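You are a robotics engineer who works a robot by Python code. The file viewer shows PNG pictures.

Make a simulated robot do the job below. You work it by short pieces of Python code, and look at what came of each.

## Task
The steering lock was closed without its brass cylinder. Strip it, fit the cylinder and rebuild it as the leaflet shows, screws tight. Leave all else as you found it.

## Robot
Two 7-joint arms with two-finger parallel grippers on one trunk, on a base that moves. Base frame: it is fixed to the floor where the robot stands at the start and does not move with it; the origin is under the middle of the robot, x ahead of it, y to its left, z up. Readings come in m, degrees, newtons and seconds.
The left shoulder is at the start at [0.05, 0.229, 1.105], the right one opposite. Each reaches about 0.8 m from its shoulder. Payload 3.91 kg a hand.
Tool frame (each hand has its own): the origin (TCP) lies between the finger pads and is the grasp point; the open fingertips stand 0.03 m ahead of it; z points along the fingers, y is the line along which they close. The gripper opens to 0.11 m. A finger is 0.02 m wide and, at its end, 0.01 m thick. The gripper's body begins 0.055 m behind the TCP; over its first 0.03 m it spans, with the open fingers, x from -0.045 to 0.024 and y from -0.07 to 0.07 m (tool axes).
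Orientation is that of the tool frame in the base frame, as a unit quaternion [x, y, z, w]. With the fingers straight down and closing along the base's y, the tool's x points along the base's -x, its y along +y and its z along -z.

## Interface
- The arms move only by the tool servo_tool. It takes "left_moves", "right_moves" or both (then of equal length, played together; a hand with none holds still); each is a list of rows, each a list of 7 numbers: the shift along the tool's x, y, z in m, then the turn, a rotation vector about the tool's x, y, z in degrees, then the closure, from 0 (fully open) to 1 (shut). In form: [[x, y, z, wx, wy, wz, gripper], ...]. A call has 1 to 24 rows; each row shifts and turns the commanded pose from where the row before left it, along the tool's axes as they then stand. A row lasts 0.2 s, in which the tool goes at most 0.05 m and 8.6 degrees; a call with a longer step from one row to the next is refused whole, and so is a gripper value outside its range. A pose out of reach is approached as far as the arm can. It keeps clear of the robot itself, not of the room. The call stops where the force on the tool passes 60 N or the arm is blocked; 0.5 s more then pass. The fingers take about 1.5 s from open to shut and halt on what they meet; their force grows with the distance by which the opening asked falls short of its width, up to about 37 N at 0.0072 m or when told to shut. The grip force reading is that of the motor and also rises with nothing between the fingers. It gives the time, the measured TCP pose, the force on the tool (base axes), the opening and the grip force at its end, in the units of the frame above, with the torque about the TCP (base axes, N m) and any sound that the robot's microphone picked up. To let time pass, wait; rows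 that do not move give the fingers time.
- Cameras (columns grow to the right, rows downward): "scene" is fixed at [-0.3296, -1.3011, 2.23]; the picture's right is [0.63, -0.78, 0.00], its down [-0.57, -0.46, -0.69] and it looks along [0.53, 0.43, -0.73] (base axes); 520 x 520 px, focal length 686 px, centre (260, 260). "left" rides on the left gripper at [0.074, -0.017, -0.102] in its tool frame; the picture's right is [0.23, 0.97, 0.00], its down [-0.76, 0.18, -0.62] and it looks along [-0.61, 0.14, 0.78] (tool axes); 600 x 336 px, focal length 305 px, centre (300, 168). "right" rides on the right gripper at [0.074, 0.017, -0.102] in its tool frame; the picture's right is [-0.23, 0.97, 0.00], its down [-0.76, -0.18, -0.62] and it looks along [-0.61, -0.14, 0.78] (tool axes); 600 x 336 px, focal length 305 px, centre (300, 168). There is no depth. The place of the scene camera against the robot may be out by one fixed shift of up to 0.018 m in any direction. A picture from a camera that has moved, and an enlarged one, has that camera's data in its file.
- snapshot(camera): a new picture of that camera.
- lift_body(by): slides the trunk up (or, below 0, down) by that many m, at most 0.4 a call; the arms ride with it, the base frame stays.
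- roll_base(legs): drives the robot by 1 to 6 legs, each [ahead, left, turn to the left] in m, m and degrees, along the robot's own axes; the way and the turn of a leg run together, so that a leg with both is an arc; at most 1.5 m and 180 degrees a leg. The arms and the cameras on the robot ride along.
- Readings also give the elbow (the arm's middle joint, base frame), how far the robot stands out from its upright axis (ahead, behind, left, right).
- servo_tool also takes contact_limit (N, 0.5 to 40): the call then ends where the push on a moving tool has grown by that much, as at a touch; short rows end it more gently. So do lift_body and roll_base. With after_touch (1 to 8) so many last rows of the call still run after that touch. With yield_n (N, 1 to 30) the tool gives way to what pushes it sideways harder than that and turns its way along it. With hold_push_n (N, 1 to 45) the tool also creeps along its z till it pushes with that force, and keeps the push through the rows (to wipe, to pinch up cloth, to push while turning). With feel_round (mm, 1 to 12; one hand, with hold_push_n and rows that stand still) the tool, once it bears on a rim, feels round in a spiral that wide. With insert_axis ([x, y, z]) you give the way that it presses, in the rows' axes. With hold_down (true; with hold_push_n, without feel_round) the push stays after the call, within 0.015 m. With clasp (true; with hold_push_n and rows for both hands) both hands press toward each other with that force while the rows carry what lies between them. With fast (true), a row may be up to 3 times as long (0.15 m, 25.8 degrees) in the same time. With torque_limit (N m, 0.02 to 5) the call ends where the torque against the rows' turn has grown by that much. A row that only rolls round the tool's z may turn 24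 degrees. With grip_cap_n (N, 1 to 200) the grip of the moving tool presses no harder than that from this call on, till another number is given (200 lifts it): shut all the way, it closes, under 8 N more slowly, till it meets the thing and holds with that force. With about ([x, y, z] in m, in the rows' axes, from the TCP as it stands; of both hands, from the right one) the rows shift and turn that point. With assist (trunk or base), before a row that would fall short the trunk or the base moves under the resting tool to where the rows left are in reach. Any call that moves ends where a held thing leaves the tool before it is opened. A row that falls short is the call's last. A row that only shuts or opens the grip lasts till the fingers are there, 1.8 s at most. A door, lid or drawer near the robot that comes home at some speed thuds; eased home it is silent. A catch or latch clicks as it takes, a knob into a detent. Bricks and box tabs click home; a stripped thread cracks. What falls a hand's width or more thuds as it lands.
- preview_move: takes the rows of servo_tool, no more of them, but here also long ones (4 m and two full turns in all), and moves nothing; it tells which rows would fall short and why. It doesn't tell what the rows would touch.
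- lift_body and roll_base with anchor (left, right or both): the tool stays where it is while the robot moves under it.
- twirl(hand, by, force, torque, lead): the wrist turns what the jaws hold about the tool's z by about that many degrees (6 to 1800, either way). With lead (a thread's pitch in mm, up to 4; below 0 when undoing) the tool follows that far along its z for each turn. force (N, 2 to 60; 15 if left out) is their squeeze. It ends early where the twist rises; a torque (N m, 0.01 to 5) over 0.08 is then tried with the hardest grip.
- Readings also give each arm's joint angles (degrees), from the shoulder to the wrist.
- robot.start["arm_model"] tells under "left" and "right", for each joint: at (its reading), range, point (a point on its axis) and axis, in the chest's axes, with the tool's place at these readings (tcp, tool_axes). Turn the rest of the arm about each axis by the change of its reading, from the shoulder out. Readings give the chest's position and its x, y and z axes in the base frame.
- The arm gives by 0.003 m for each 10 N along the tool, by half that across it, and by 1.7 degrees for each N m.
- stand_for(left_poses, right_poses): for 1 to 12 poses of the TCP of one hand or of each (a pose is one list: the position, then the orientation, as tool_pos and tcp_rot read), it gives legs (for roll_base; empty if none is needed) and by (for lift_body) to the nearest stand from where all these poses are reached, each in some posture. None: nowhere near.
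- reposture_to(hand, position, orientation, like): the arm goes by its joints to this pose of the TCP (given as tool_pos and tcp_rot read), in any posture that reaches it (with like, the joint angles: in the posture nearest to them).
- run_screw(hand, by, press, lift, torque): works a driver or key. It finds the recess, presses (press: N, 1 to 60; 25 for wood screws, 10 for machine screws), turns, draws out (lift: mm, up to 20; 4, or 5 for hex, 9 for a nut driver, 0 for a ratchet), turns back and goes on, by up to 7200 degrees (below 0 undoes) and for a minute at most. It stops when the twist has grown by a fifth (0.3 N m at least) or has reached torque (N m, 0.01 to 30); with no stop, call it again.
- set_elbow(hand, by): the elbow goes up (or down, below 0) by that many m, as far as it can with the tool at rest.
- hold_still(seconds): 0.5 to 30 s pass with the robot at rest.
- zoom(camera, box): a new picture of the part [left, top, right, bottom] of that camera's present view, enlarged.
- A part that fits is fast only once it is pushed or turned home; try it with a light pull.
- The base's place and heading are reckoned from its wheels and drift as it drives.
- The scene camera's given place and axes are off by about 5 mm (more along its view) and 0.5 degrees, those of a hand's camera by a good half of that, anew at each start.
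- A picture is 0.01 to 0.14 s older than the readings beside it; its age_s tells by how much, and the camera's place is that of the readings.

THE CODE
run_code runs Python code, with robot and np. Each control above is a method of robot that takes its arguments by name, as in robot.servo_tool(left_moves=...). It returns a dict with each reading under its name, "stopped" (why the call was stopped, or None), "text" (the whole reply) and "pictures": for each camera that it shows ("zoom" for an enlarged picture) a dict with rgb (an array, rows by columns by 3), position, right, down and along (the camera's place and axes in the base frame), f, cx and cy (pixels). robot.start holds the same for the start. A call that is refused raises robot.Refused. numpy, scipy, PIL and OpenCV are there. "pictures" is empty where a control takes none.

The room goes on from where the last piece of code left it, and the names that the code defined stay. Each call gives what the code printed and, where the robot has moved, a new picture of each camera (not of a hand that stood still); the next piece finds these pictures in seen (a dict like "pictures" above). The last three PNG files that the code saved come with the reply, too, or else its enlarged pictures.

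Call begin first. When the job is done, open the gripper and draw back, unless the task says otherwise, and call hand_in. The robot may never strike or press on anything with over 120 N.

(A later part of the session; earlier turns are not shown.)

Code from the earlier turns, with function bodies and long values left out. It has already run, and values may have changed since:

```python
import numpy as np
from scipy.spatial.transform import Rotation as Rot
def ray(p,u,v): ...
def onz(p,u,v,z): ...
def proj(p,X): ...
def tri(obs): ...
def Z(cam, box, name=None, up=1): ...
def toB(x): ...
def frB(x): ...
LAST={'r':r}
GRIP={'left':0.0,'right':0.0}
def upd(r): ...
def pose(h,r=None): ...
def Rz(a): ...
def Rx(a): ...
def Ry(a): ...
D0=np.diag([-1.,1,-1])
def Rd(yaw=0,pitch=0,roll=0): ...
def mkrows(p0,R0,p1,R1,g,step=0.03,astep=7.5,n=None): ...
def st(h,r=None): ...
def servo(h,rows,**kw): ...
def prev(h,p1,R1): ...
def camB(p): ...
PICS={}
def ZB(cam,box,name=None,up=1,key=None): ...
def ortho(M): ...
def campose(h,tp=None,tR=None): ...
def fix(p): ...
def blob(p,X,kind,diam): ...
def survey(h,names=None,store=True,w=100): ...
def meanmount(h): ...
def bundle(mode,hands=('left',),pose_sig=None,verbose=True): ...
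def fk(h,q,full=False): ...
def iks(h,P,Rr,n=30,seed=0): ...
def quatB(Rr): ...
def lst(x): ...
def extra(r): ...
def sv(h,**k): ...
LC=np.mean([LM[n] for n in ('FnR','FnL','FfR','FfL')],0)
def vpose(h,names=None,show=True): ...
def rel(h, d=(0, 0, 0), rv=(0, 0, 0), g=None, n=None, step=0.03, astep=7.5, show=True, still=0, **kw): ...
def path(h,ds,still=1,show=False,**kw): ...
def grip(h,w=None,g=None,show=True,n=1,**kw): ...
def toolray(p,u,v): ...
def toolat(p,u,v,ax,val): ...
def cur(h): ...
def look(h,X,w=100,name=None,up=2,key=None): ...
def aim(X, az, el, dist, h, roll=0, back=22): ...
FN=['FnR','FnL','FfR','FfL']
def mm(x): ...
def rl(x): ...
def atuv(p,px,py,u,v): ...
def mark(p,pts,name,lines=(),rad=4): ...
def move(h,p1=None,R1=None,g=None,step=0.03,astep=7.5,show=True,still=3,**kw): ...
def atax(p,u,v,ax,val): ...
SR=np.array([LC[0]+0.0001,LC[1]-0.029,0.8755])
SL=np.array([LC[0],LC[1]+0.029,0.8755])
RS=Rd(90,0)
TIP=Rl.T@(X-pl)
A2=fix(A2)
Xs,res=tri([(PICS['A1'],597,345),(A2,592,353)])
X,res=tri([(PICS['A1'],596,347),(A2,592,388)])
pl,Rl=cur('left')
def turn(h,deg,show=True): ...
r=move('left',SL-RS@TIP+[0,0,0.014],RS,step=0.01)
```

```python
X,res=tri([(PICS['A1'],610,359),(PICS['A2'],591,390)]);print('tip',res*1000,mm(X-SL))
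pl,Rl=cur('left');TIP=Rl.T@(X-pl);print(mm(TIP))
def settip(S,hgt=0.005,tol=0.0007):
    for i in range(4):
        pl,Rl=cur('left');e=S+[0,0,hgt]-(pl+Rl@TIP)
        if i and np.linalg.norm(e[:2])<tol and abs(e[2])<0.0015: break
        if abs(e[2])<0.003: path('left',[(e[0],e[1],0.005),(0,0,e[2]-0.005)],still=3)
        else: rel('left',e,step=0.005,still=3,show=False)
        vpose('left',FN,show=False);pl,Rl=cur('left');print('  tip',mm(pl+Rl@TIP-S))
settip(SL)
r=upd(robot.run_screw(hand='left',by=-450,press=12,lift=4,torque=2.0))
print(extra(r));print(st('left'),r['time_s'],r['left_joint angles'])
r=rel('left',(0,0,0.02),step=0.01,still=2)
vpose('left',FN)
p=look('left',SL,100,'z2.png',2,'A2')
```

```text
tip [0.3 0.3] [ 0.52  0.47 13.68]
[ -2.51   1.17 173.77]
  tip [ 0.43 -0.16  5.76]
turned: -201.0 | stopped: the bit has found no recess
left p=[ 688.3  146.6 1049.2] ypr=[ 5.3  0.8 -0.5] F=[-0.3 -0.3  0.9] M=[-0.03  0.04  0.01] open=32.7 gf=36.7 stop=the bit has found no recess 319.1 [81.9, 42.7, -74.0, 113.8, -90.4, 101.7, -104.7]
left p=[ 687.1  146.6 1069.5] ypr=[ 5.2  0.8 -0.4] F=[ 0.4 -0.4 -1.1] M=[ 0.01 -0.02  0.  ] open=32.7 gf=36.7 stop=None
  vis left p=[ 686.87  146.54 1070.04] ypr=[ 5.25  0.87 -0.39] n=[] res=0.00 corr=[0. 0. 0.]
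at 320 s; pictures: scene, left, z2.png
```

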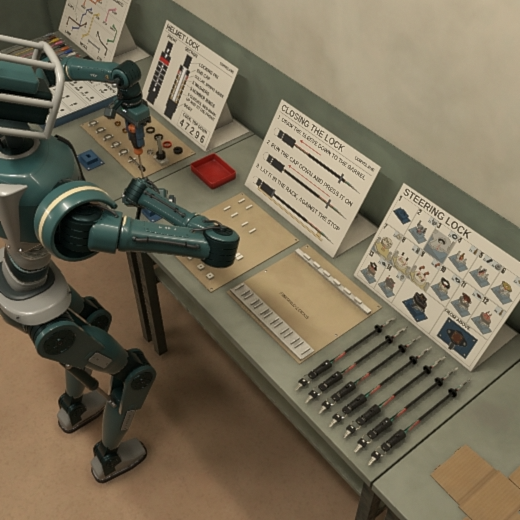

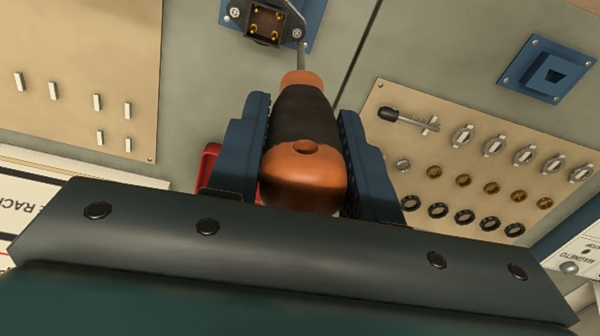

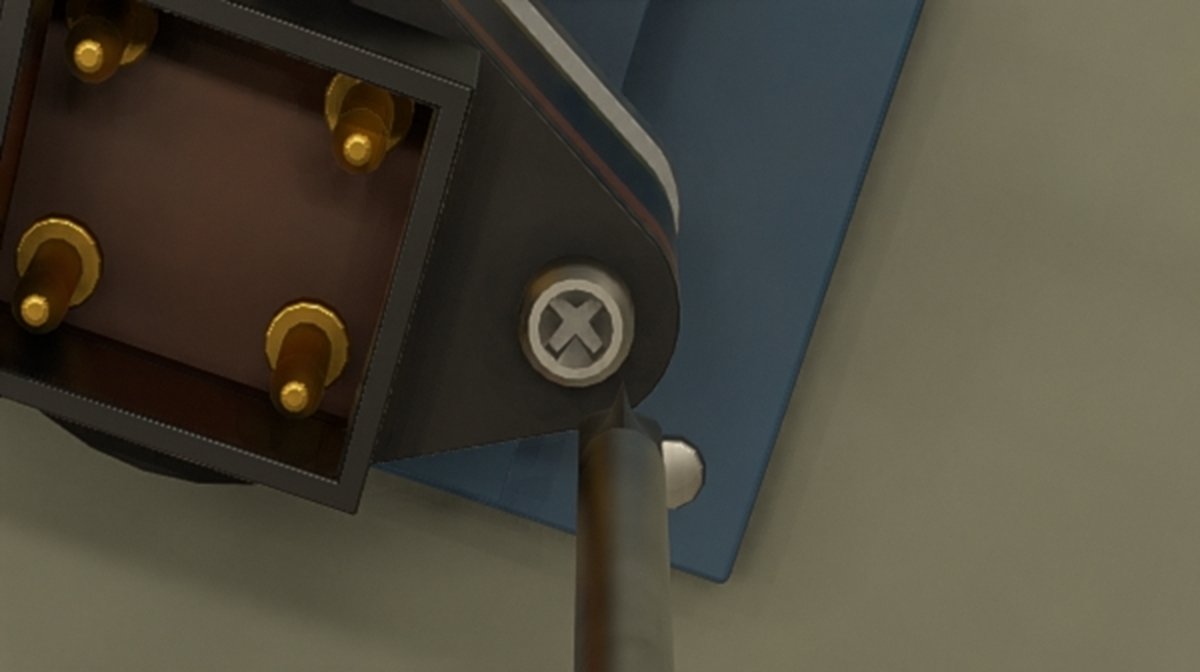

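```python
def shaftR(yaw):
    a=TIP/np.linalg.norm(TIP);z=np.array([0,0,1.])
    rv=np.cross(a,z);rv=rv/np.linalg.norm(rv)*np.arcsin(np.linalg.norm(rv))
    return Rd(yaw)@Rot.from_rotvec(rv).as_matrix()
def spin(deg,dz=0.0,still=1,**kw):
    # turn the driver about its own shaft; deg>0 is counter-clockwise from above (undoing); dz up in m
    a=TIP/np.linalg.norm(TIP);n=int(np.ceil(abs(deg)/8.4))
    rows=[lst(-a*dz/n)+lst(-a*deg/n)+[GRIP['left']]]*n+[[0,0,0,0,0,0,GRIP['left']]]*still
    return servo('left',rows,**kw)
def tipnow(S):
    pl,Rl=cur('left');return mm(pl+Rl@TIP-S)
Rr=shaftR(-45);print(Rr@TIP)
r=move('left',SL+[0,0,0.02]-Rr@TIP,Rr);print(r['left_joint angles'])
vpose('left',FN);vpose('right',FN)
p=look('right',SL+[0,0,0.015],100,'z1.png',2,'A1')
p=look('left',SL,100,'z2.png',2,'A2');print(tipnow(SL))
pl,Rl=cur('left');mark(PICS['A1'],[pl+Rl@TIP],'z1.png');mark(PICS['A2'],[pl+Rl@TIP,SL],'z2.png')
```

```text
[-0.      0.     -0.1738]
left p=[ 688.4  146.4 1068.4] ypr=[-44.8   0.3  -0.3] F=[ 0.9  0.7 -0.8] M=[ 0.02 -0.03  0.02] open=32.7 gf=36.8 stop=None
[85.3, 41.8, -74.2, 113.1, -87.8, 103.3, -154.1]
  vis left p=[ 687.92  146.64 1068.82] ypr=[-44.78   0.45  -0.36] n=['FfL'] res=0.00 corr=[-0.1  0.  -0. ]
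  vis right p=[624.22 -11.78 957.61] ypr=[ 49.93 -41.94   0.33] n=['FnL', 'FfR'] res=0.00 corr=[ 0.4 -0.   0.2]
[ 0.93  1.68 19.53]
at 322 s; pictures: scene, left, z1.png, z2.png
```

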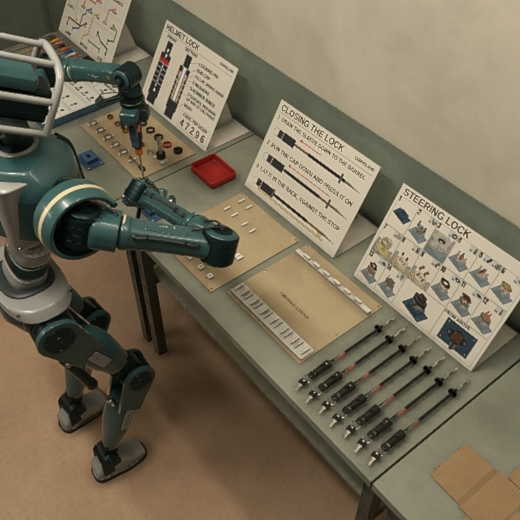

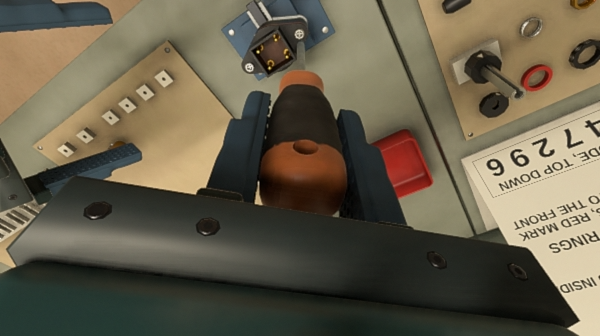

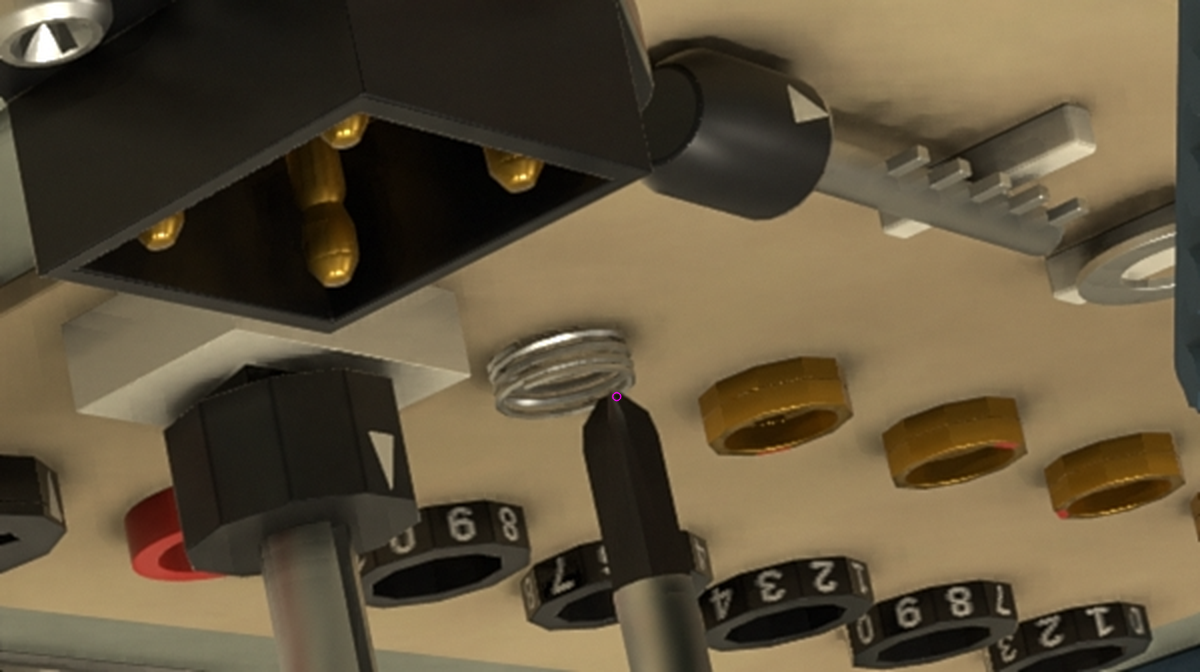

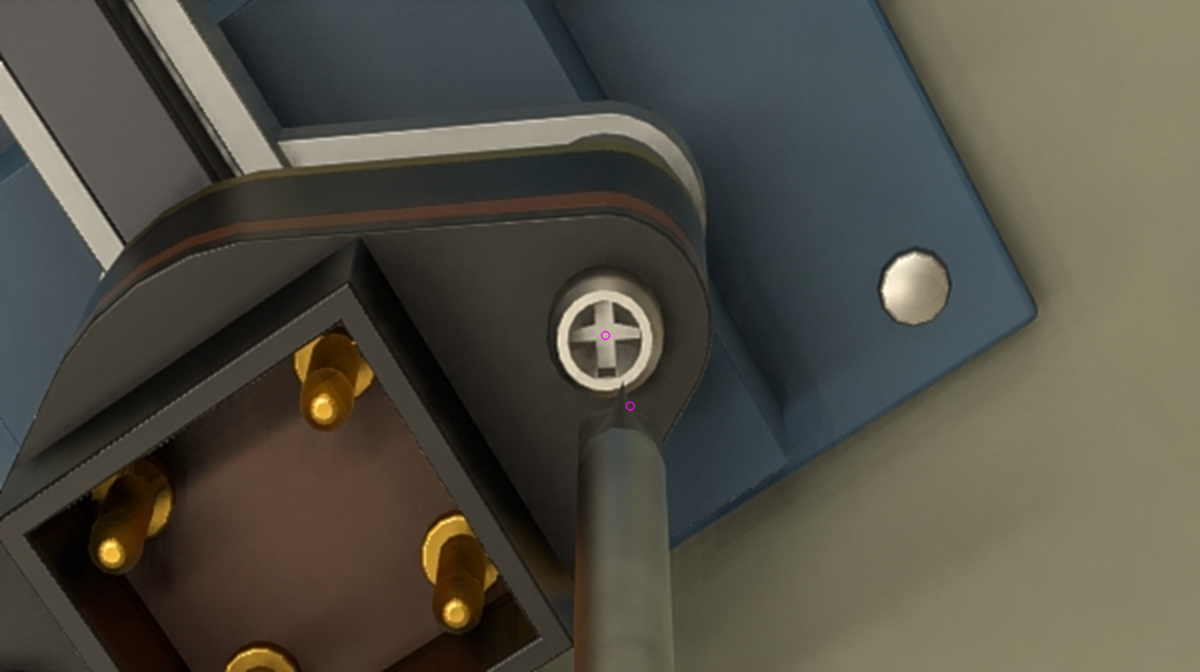

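```python
X,res=tri([(PICS['A1'],614,396),(PICS['A2'],622,406)]);print('tip',res*1000,mm(X-SL))
pl,Rl=cur('left');TIP=Rl.T@(X-pl);print(mm(TIP))
settip(SL,0.004,0.0006)
r=rel('left',(0,0,-0.010),step=0.001,contact_limit=4);print(tipnow(SL))
r=rel('left',(0,0,-0.001),still=3);print(tipnow(SL))
for i in range(6):
    r=spin(45,still=2);print(st('left'),tipnow(SL))
p=look('left',SL,100,'z2.png',2,'A2')
```

```text
tip [0.1 0.1] [ 0.7   1.16 19.63]
[ -2.71   0.64 173.67]
  tip [-0.72 -1.55  3.64]
  tip [1.2  1.34 4.12]
  tip [-0.16 -0.68  3.24]
  tip [-0.92  0.2   4.26]
  > stopped in row 10 (left hand): the force on the tool changed by as much as was asked; the commanded pose now lies on the row's line, as far along as the tool got
left p=[ 686.3  145.  1046.9] ypr=[-44.8   0.4  -0.2] F=[0.5 0.5 0.6] M=[-0.03 -0.1   0.  ] open=32.7 gf=37.3 stop=stopped in row 10 (left hand): the force on the tool changed by as much as was asked; the commanded pose now lies on the row's line, as far along as the tool got
[-0.54 -0.26 -2.29]
left p=[ 686.4  145.  1046.8] ypr=[-44.8   0.3  -0.2] F=[-0.3 -0.6  1.9] M=[-0.03 -0.06  0.  ] open=32.7 gf=37.0 stop=None
[-0.11 -0.34 -2.39]
left p=[ 686.7  144.2 1046.8] ypr=[ 0.1  0.5 -0.5] F=[0.4 1.  3.2] M=[ 0.09 -0.05  0.03] open=32.7 gf=36.7 stop=None [ 0.04 -0.94 -2.39]
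left p=[ 686.7  145.  1046.7] ypr=[45.3  1.  -0.7] F=[-0.4 -0.2  2.4] M=[ 0.   -0.02 -0.04] open=32.7 gf=36.4 stop=None [-0.51 -0.44 -2.49]
left p=[ 686.   145.2 1047. ] ypr=[90.4  1.2 -0.7] F=[0.6 0.1 3.1] M=[-0.04 -0.06  0.  ] open=32.7 gf=37.0 stop=None [-0.36  0.19 -2.19]
left p=[ 689.   144.3 1046.3] ypr=[135.4   0.9  -0.3] F=[ 0.5 -0.4  3.1] M=[ 0.    0.03 -0.01] open=32.7 gf=37.4 stop=None [ 1.33  0.41 -2.89]
left p=[ 687.7  144.3 1046.1] ypr=[-179.6    1.     0.1] F=[0.4 0.6 3.4] M=[ 0.01 -0.07 -0.01] open=32.7 gf=36.7 stop=None [ 0.38 -0.9  -3.09]
left p=[ 687.7  144.  1046.2] ypr=[-134.7    0.9    0. ] F=[ 0.3 -0.6  2.6] M=[-0.03 -0.03 -0.04] open=32.7 gf=37.7 stop=None [ 0.52 -0.64 -2.99]
at 341 s; pictures: scene, left, z2.png
```

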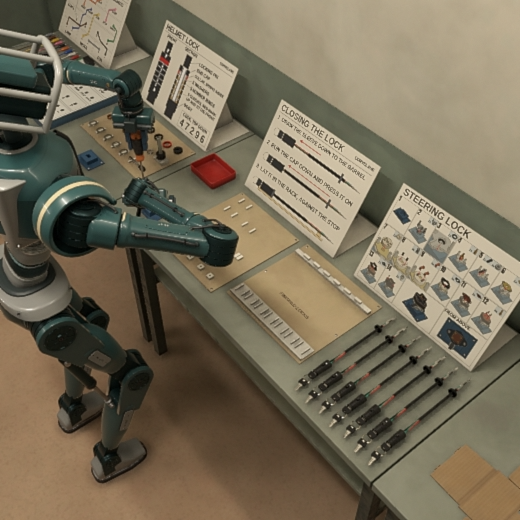

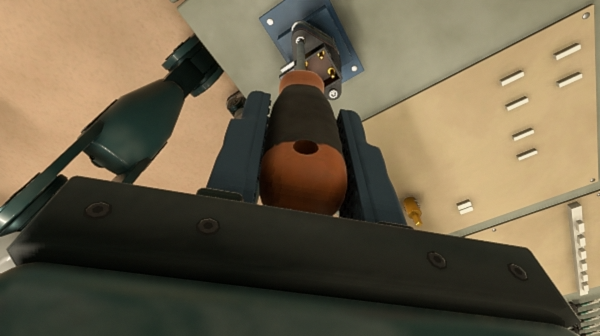

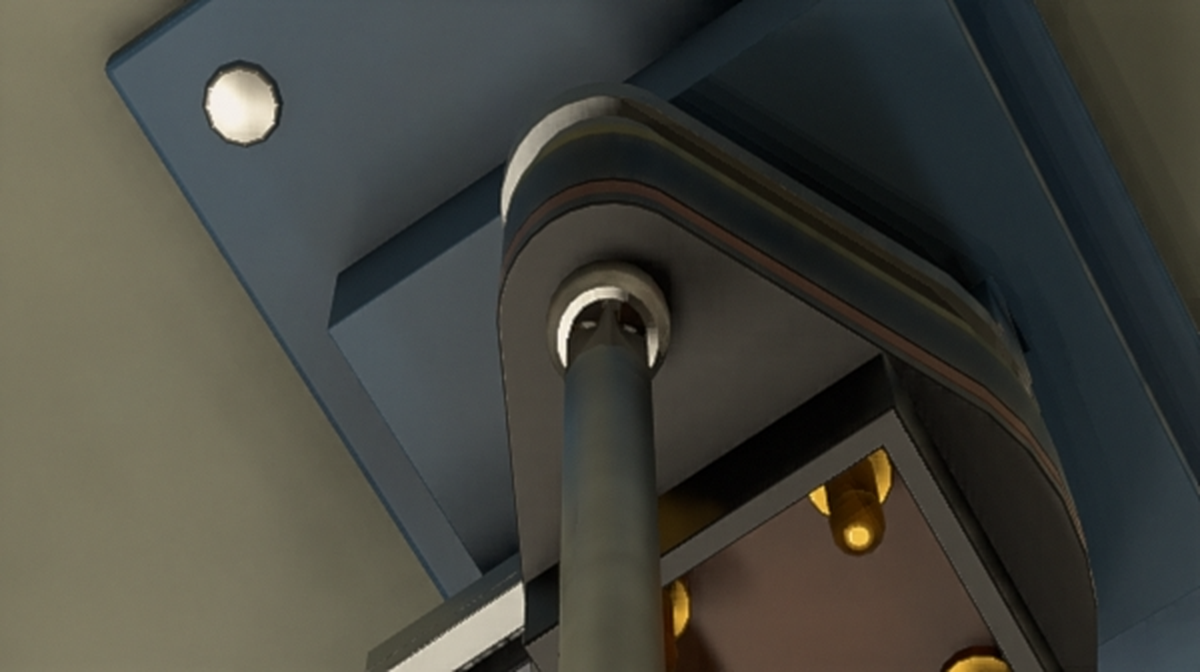

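```python
def servo(h,rows,quiet=False,**kw):
    for i in range(0,len(rows),24):
        r=upd(robot.servo_tool(**{h+'_moves':rows[i:i+24]},**kw))
        e=extra(r)
        if 'the force on the tool changed by as much' in e: e=e.replace('the force on the tool changed by as much as was asked; the commanded pose now lies on the row\'s line, as far along as the tool got','touch')
        if e and not quiet: print('  >',e)
        if r['stopped']: break
    return r
def st(h,r=None):
    r=r or LAST['r'];p,R=pose(h,r)
    e=Rot.from_matrix(R@D0).as_euler('ZYX',degrees=True)
    return f"{h} p={np.round(p*1000,1)} ypr={np.round(e,1)} F={np.round(toB(r[h+'_force']),1)} M={np.round(toB(r[h+'_moment']),2)} open={r[h+'_opening']*1000:.1f} gf={r[h+'_gripper_force']}"+(' STOP' if r.get('stopped') else '')
def cycle(S,sgn=1,deg=270,press=0.0012,pic=None,**kw):
    rel('left',(0,0,0.008),step=0.004,show=False)
    spin(-sgn*deg,still=2)
    t=tipnow(S)
    if np.linalg.norm(t[:2])>1.2:
        vpose('left',FN,show=False);t=tipnow(S)
        if np.linalg.norm(t[:2])>1.0: rel('left',(-t[0]*0.7e-3,-t[1]*0.7e-3,0),still=1,show=False)
    if pic: look('left',S,100,pic,2)
    r=rel('left',(0,0,-0.012),step=0.001,contact_limit=4,show=False,quiet=True);t1=tipnow(S);hit=bool(r['stopped'])
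    rel('left',(0,0,-press),still=1,show=False)
    r=spin(sgn*deg,dz=sgn*0.0008*deg/360*0.5,still=2,**kw)
    print('before',t,'touch',hit,t1,'after',tipnow(S),'F',toB(r['left_force']).round(1),'Mz',toB(r['left_moment'])[2].round(2))
    return r
for i in range(3): cycle(SL,pic='z%d.png'%(i+1))
```

```text
before [-0.71 -0.23  3.51] touch True [-1.02 -0.12 -2.89] after [-0.7  -0.09 -2.39] F [0.2 0.  3.5] Mz 0.0
before [0.47 0.38 3.21] touch True [-0.86  0.16 -2.59] after [-0.6  -0.07 -2.49] F [1.5 0.1 5.6] Mz -0.01
before [-0.97  0.79  5.19] touch True [-0.45  0.27 -0.89] after [ 1.24 -1.   -0.08] F [-0.5  0.6  3.1] Mz -0.02
at 398 s; pictures: scene, z1.png, z2.png, z3.png
```

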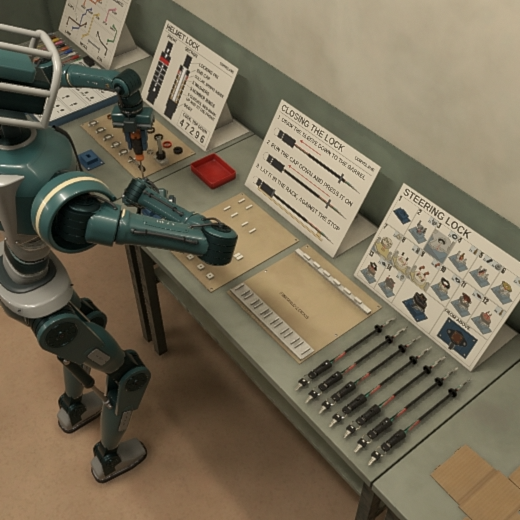

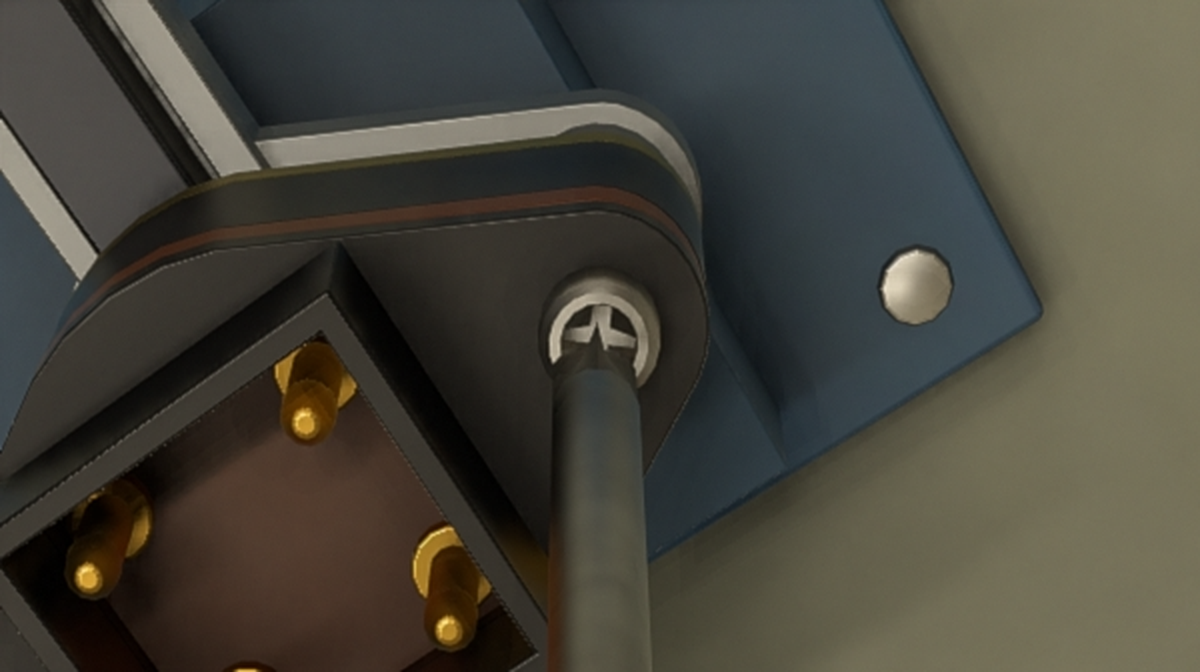

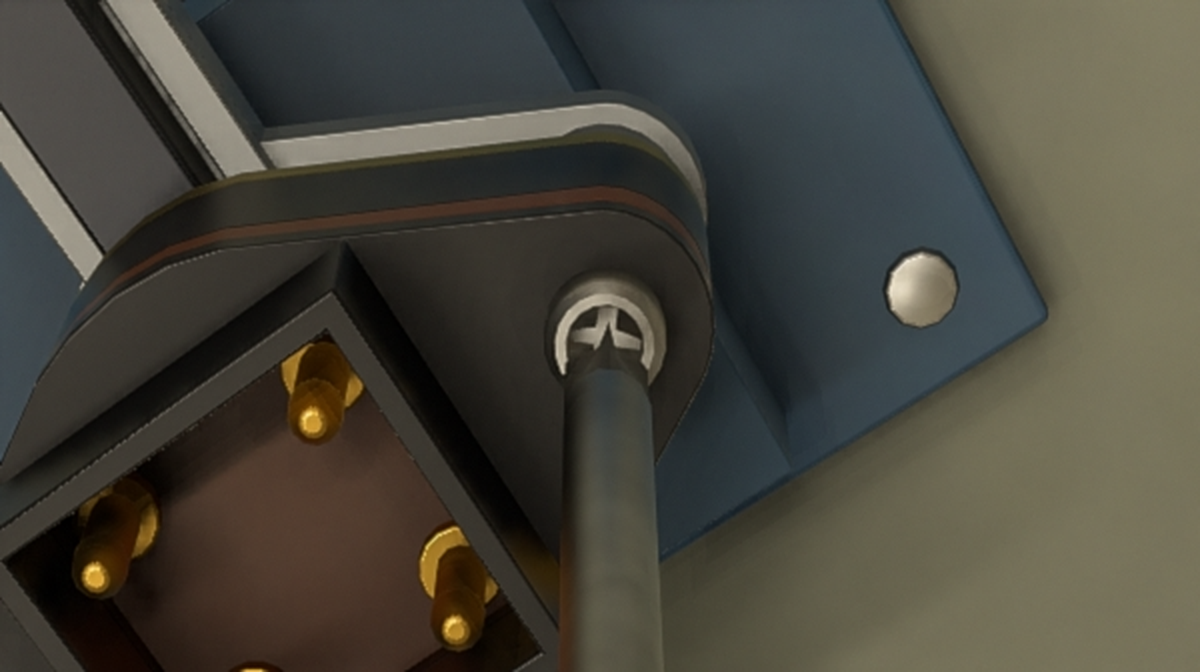

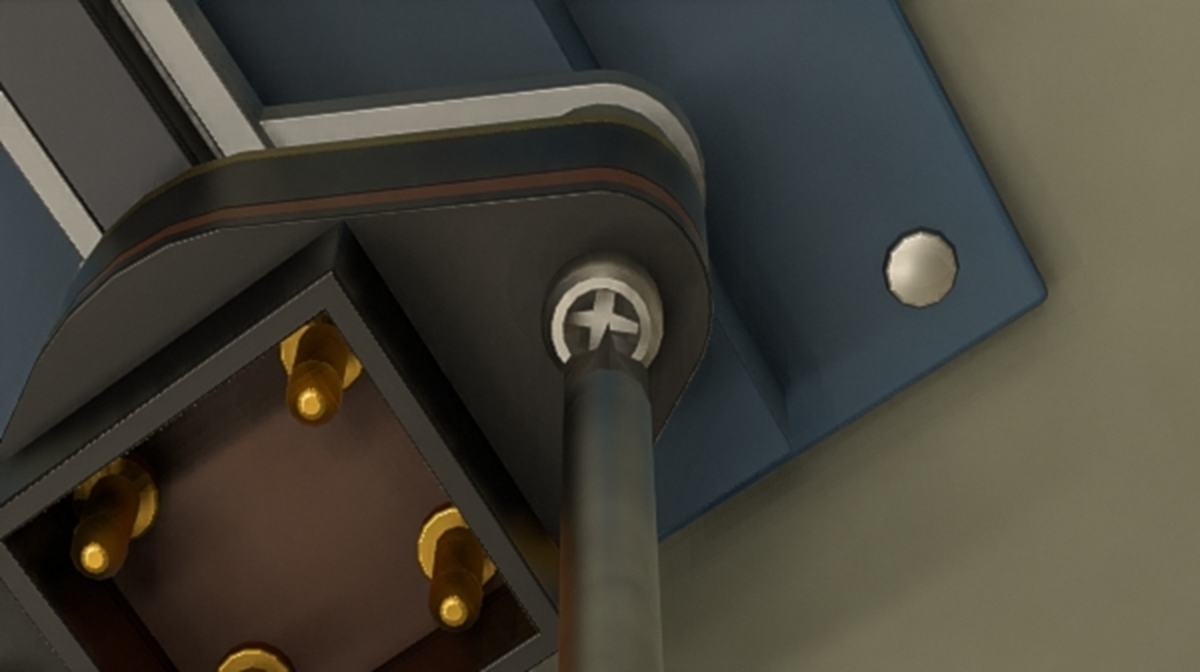

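```python
P,Rr=aim([LC[0],LC[1],0.862],22,30,0.26,'right',back=20);print(P)
prev('right',P,Rr)
r=move('right',P,Rr);print(r['right_joint angles'])
vpose('right',FN)
for i in range(3): cycle(SL)
vpose('right',FN)
p=look('right',[LC[0],LC[1],0.875],130,'z1.png',2,'A1')
mark(p,[],'z1.png',[[S+[0,0,k*0.001]+[0,-0.001*(3 if k%5==0 else 1),0],S+[0,0,k*0.001]+[0,0.001*(3 if k%5==0 else 1),0]] for k in range(0,11) for S in (SL,SR)])
```

```text
[0.5981 0.0628 0.9592]
every row is in reach
right p=[598.5  61.3 956.6] ypr=[ 22.  -39.9  -0.2] F=[-1.2  0.   0.6] M=[-0.01 -0.01  0.03] open=110.0 gf=0.1
[60.2, 7.5, -94.9, 124.9, 20.1, -100.5, 87.1]
  vis right p=[598.34  62.59 957.16] ypr=[ 22.06 -39.9   -0.26] n=['FfR'] res=0.00 corr=[0.3 0.3 0.4]
before [-0.29 -0.68  5.71] touch True [ 0.77  0.85 -0.59] after [0.33 0.54 0.11] F [0.  0.3 5.2] Mz -0.05
before [0.22 0.72 6.21] touch True [-0.24  0.01 -0.19] after [ 0.19 -0.23  0.21] F [-0.3  0.3  3.2] Mz -0.01
before [0.8  0.44 6.42] touch True [0.56 0.6  0.41] after [-0.21 -0.6  -0.19] F [0.5 0.  2.5] Mz -0.01
  vis right p=[598.23  62.6  956.95] ypr=[ 22.05 -39.97  -0.27] n=['FfR'] res=0.00 corr=[0.2 0.  0.3]
at 456 s; pictures: scene, right, z1.png
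```

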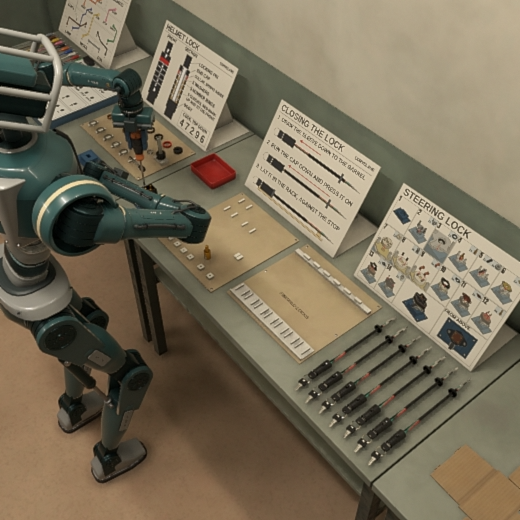

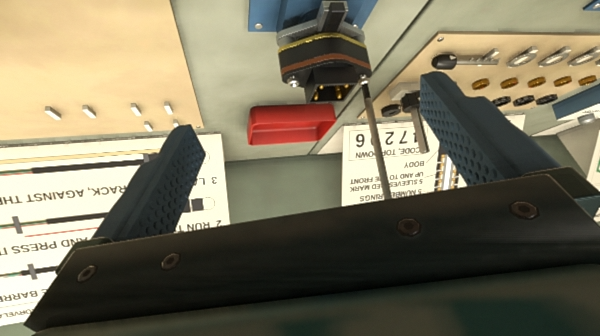

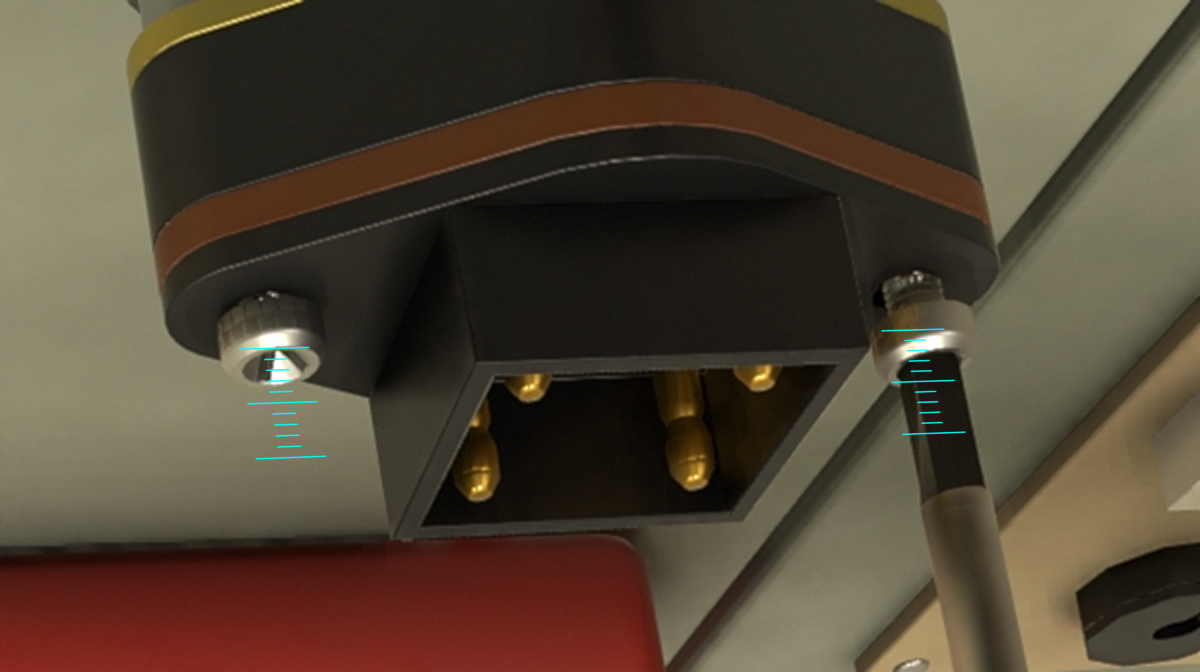

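```python
r=rel('left',(0,0,0.008),step=0.004,still=2)
vpose('right',FN)
p=look('right',SL,70,'z1.png',2,'A1')
rul=[[S+[0,0,k*0.001]+[0,-0.001*(3 if k%5==0 else 1),0],S+[0,0,k*0.001]+[0,0.001*(3 if k%5==0 else 1),0]] for k in range(0,11) for S in (SL,SR)]
mark(p,[],'z1.png',rul)
r=rel('left',(0,0,-0.004),step=0.004,show=False)
cycle(SL)
r=rel('left',(0,0,0.012),step=0.004,still=2)
vpose('right',FN)
p=look('right',SL,70,'z2.png',2,'A1');mark(p,[],'z2.png',rul)
p=look('left',SL,70,'z3.png',2)
```

```text
left p=[ 687.5  145.7 1056.9] ypr=[-134.8    1.    -0.1] F=[ 0.7  0.2 -0.8] M=[ 0.02 -0.03  0.  ] open=32.4 gf=37.1
  vis right p=[598.4   62.67 956.91] ypr=[ 22.05 -39.96  -0.27] n=['FfR'] res=0.00 corr=[0.2 0.  0.2]
  > stopped in row 6 (left hand): the held thing left the tool; the commanded pose is now the measured one
before [ 0.32  0.88 11.61] touch True [-0.48  0.8   0.01] after [-0.33 -0.02 -1.49] F [ 0.1  0.1 -0.3] Mz 0.03
left p=[ 687.5  146.4 1060.3] ypr=[-171.6    0.8    0.3] F=[-0.4  0.8 -0.9] M=[-0.01  0.02  0.  ] open=0.0 gf=20.0
  vis right p=[598.34  62.64 956.84] ypr=[ 22.05 -39.95  -0.27] n=['FfR'] res=0.00 corr=[0.2 0.  0.2]
at 478 s; pictures: scene, left, z1.png, z2.png, z3.png
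```

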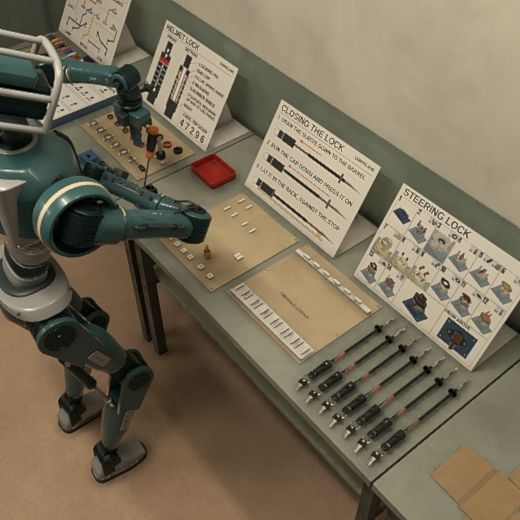

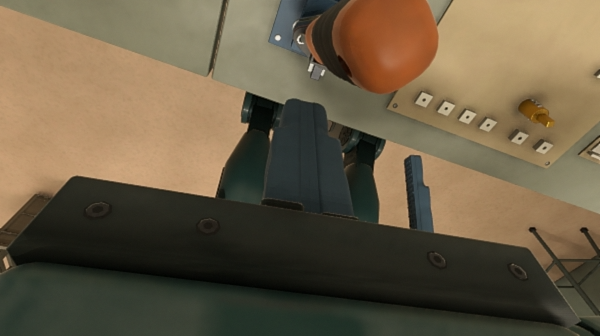

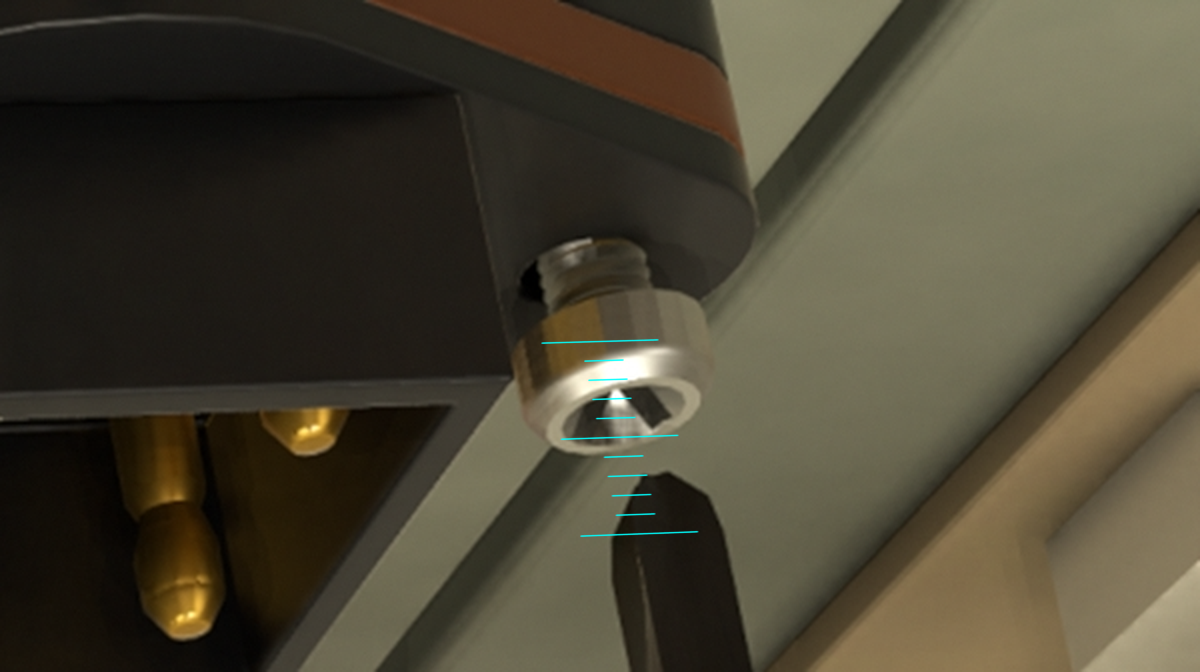

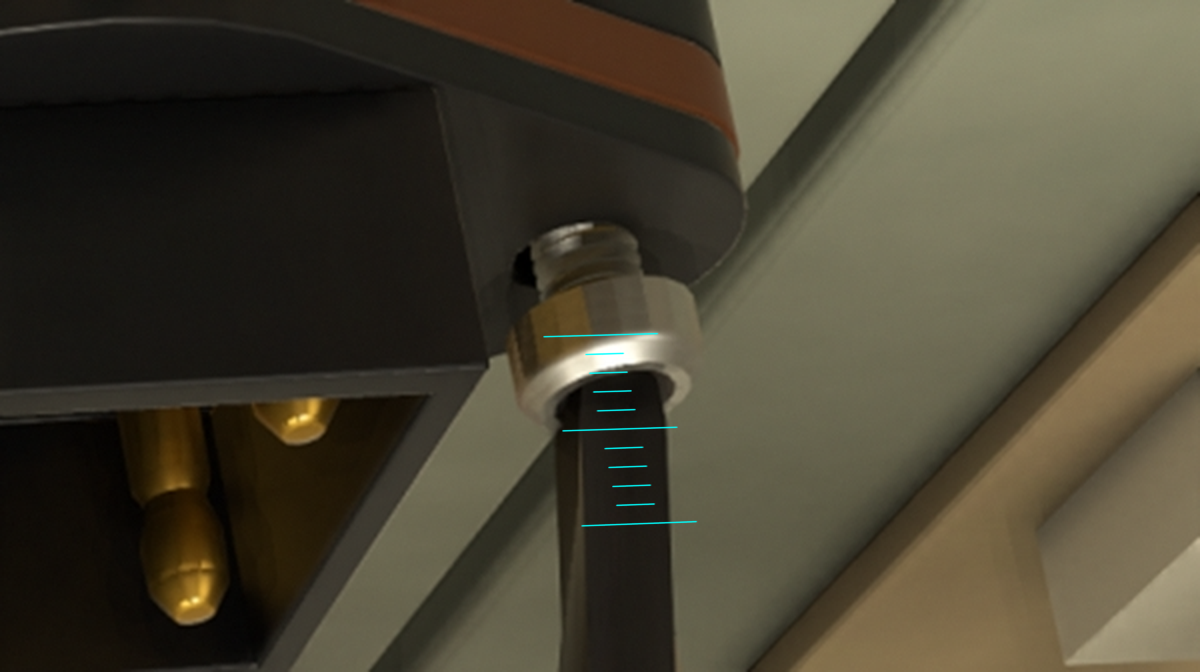

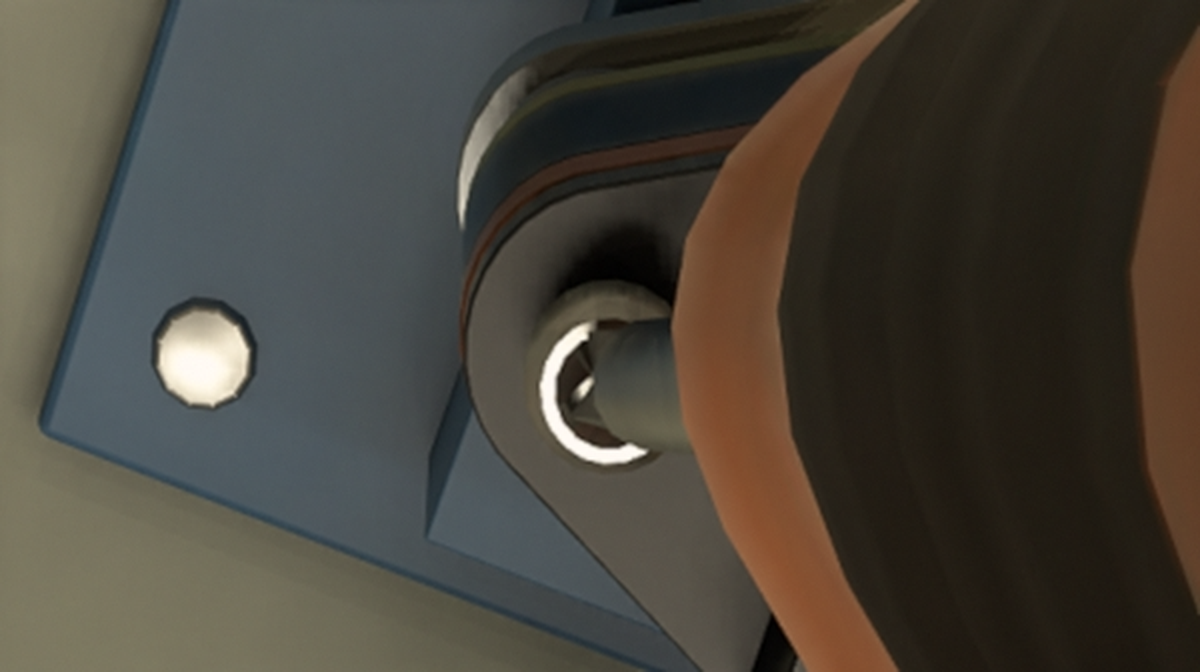

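```python
print(LAST['r']['text'])
pa=fix(ZB('left',[250,0,490,134],'z1.png',2,'E1'))
pb=fix(ZB('right',[280,50,500,210],'z2.png',2,'E2'))
pc=Z('scene',[115,105,195,225],'z3.png',2)
```

```text
time_s: 477.8
left_tool_pos: [0.7029, -0.0034, 1.0603]
left_tcp_rot: [0.999, -0.034, 0.007, 0.003]
left_force: [-0.2, 0.9, -0.9]
left_mean force: [0.04, -0.09, 0.18]
left_moment: [-0.01, 0.02, 0.0]
left_opening: 0.0
left_gripper_force: 20.0
left_joint angles: [82.7, 42.5, -74.1, 114.7, -91.2, 101.8, 79.1]
left_elbow: [0.6474, 0.2873, 1.1888]
right_tool_pos: [0.5979, -0.0673, 0.9564]
right_tcp_rot: [-0.079, 0.936, 0.027, 0.341]
right_force: [0.3, 0.5, 0.0]
right_mean force: [-0.22, -0.15, 0.23]
right_moment: [0.03, 0.01, 0.01]
right_opening: 0.11
right_gripper_force: 0.1
right_joint angles: [60.7, 7.2, -94.4, 125.2, 20.8, -101.1, 87.2]
right_elbow: [0.5322, -0.3775, 1.06]
left joints allow a turn about the tool's z of: [250.0, -90.0]
trunk travel left (down, up): [-0.432, 0.071]
robot x, y, heading: [0.2719, -0.0675, -12.0]
stands out: [0.502, 0.295, 0.49, 0.311]
chest position: [0.275, -0.0689, 1.2121]
chest axes: [[0.9783, -0.2072, 0.0], [0.2072, 0.9783, 0.0], [0.0, 0.0, 1.0]]
at 478 s; pictures: z1.png, z2.png, z3.png
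```

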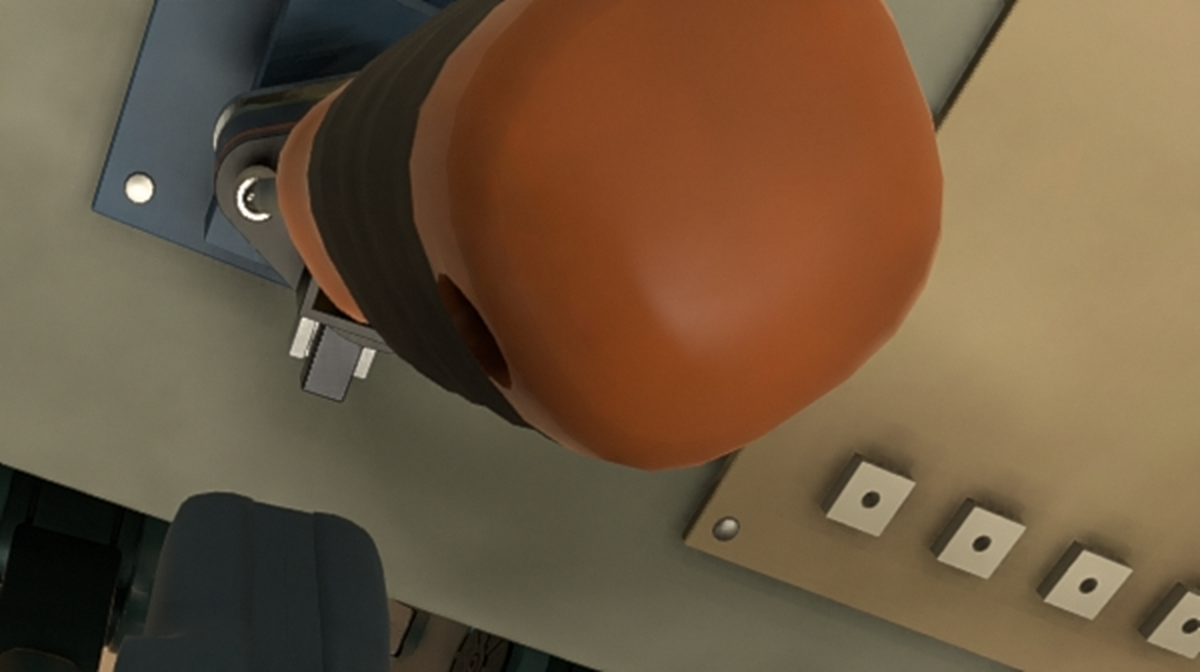

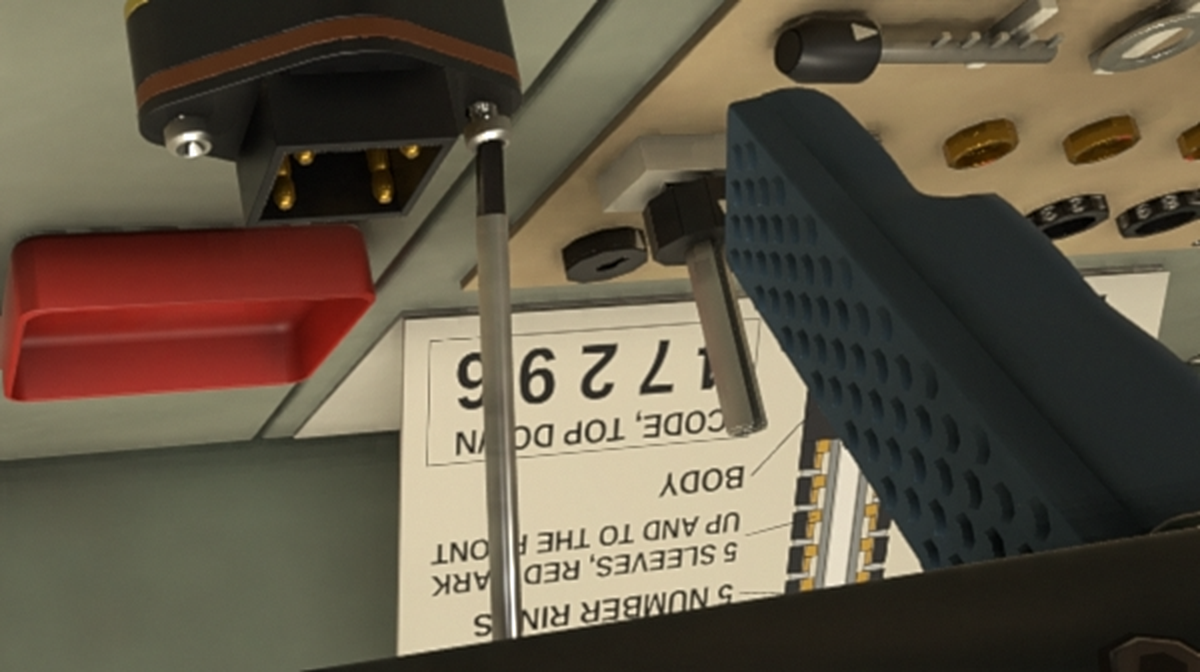

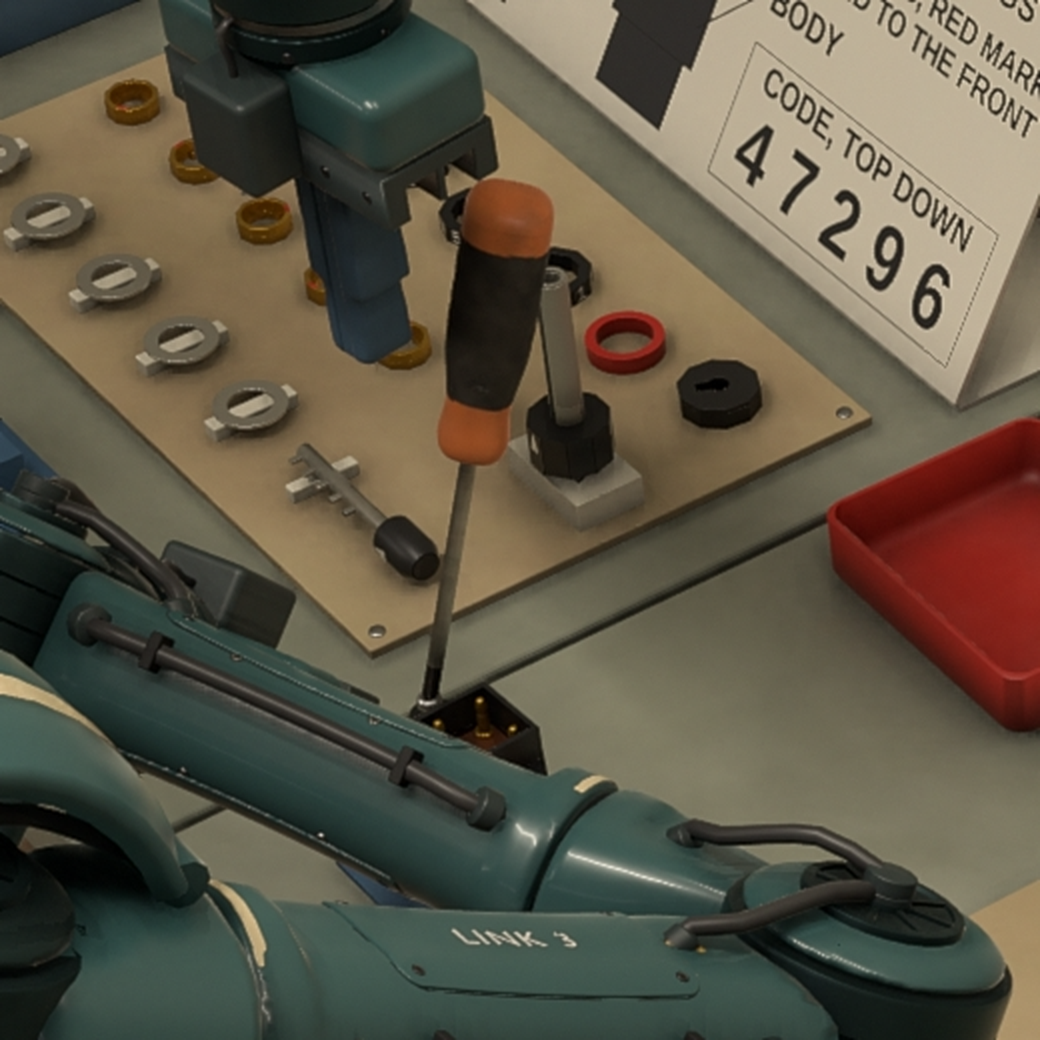

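```python
vpose('left',FN+['h4','h3','h2'])
E1=dict(PICS['E1']);E1['tp'],E1['tR']=cur('left');E1=fix(E1)
E2=dict(PICS['E2']);E2['tp'],E2['tR']=cur('right');E2=fix(E2)
T0,res=tri([(E1,255,195),(E2,488,140)]);print('head',mm(T0-SL),res*1000)
o,d=ray(E1,682,215)
ts=np.linspace(0.05,0.2,3001);Pq=o+ts[:,None]*d;i=np.argmin(abs(np.linalg.norm(Pq-T0,axis=1)-0.190));HE=Pq[i]
a=(HE-T0)/np.linalg.norm(HE-T0);print(mm(HE),a,np.degrees(np.arccos(a[2])))
mark(E2,[T0],'z2.png',[[T0,T0+a*0.1]])
pcB=camB(pc);off=np.array([429,705])-proj(pcB,T0);print(off, proj(pcB,T0+a*0.097)+off,proj(pcB,T0+a*0.19)+off)
Hh=tri([(E1,475,330)]*1+[(E1,475,330)])if False else None
o,d=ray(E1,475,330);Pq=o+ts[:,None]*d;s_=(Pq-T0)@a;i=np.argmin(abs(s_-0.187));hv=Pq[i]-T0-a*s_[i];print('hole dir',mm(hv),np.linalg.norm(hv),np.degrees(np.arctan2(hv[1],hv[0])))
for uv in ((943,190),(655,469),(412,160),(885,0),(520,0),(890,335)):
    o,d=ray(E1,*uv);Pq=o+ts[:,None]*d;s_=(Pq-T0)@a;i=np.argmin(abs(s_-0.188));h_=Pq[i]-T0-a*s_[i];print(uv,np.linalg.norm(h_).round(4),np.degrees(np.arctan2(h_[1],h_[0])).round(1))
```

```text
vis left p=[ 687.91  146.29 1060.19] ypr=[-171.66    0.82    0.28] n=['h4', 'h3', 'h2'] res=0.01 corr=[-0.   0.1  0. ]
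head [-1.07 -0.43  2.64] [0.3 0.3]
[ 740.13  136.4  1060.33] [ 0.2809 -0.0388  0.959 ] 16.471771530567583
[ 8.1658 78.0973] [469.2443 468.3946] [510.0495 228.4912]
hole dir [-10.92   9.56   3.59] 0.014953707844126137 138.80238680150865
(943, 190) 0.0198 -66.5
(655, 469) 0.0171 -156.1
(412, 160) 0.0185 99.0
(885, 0) 0.0187 -26.3
(520, 0) 0.0171 63.1
(890, 335) 0.0192 -94.7
at 478 s; pictures: z2.png
```

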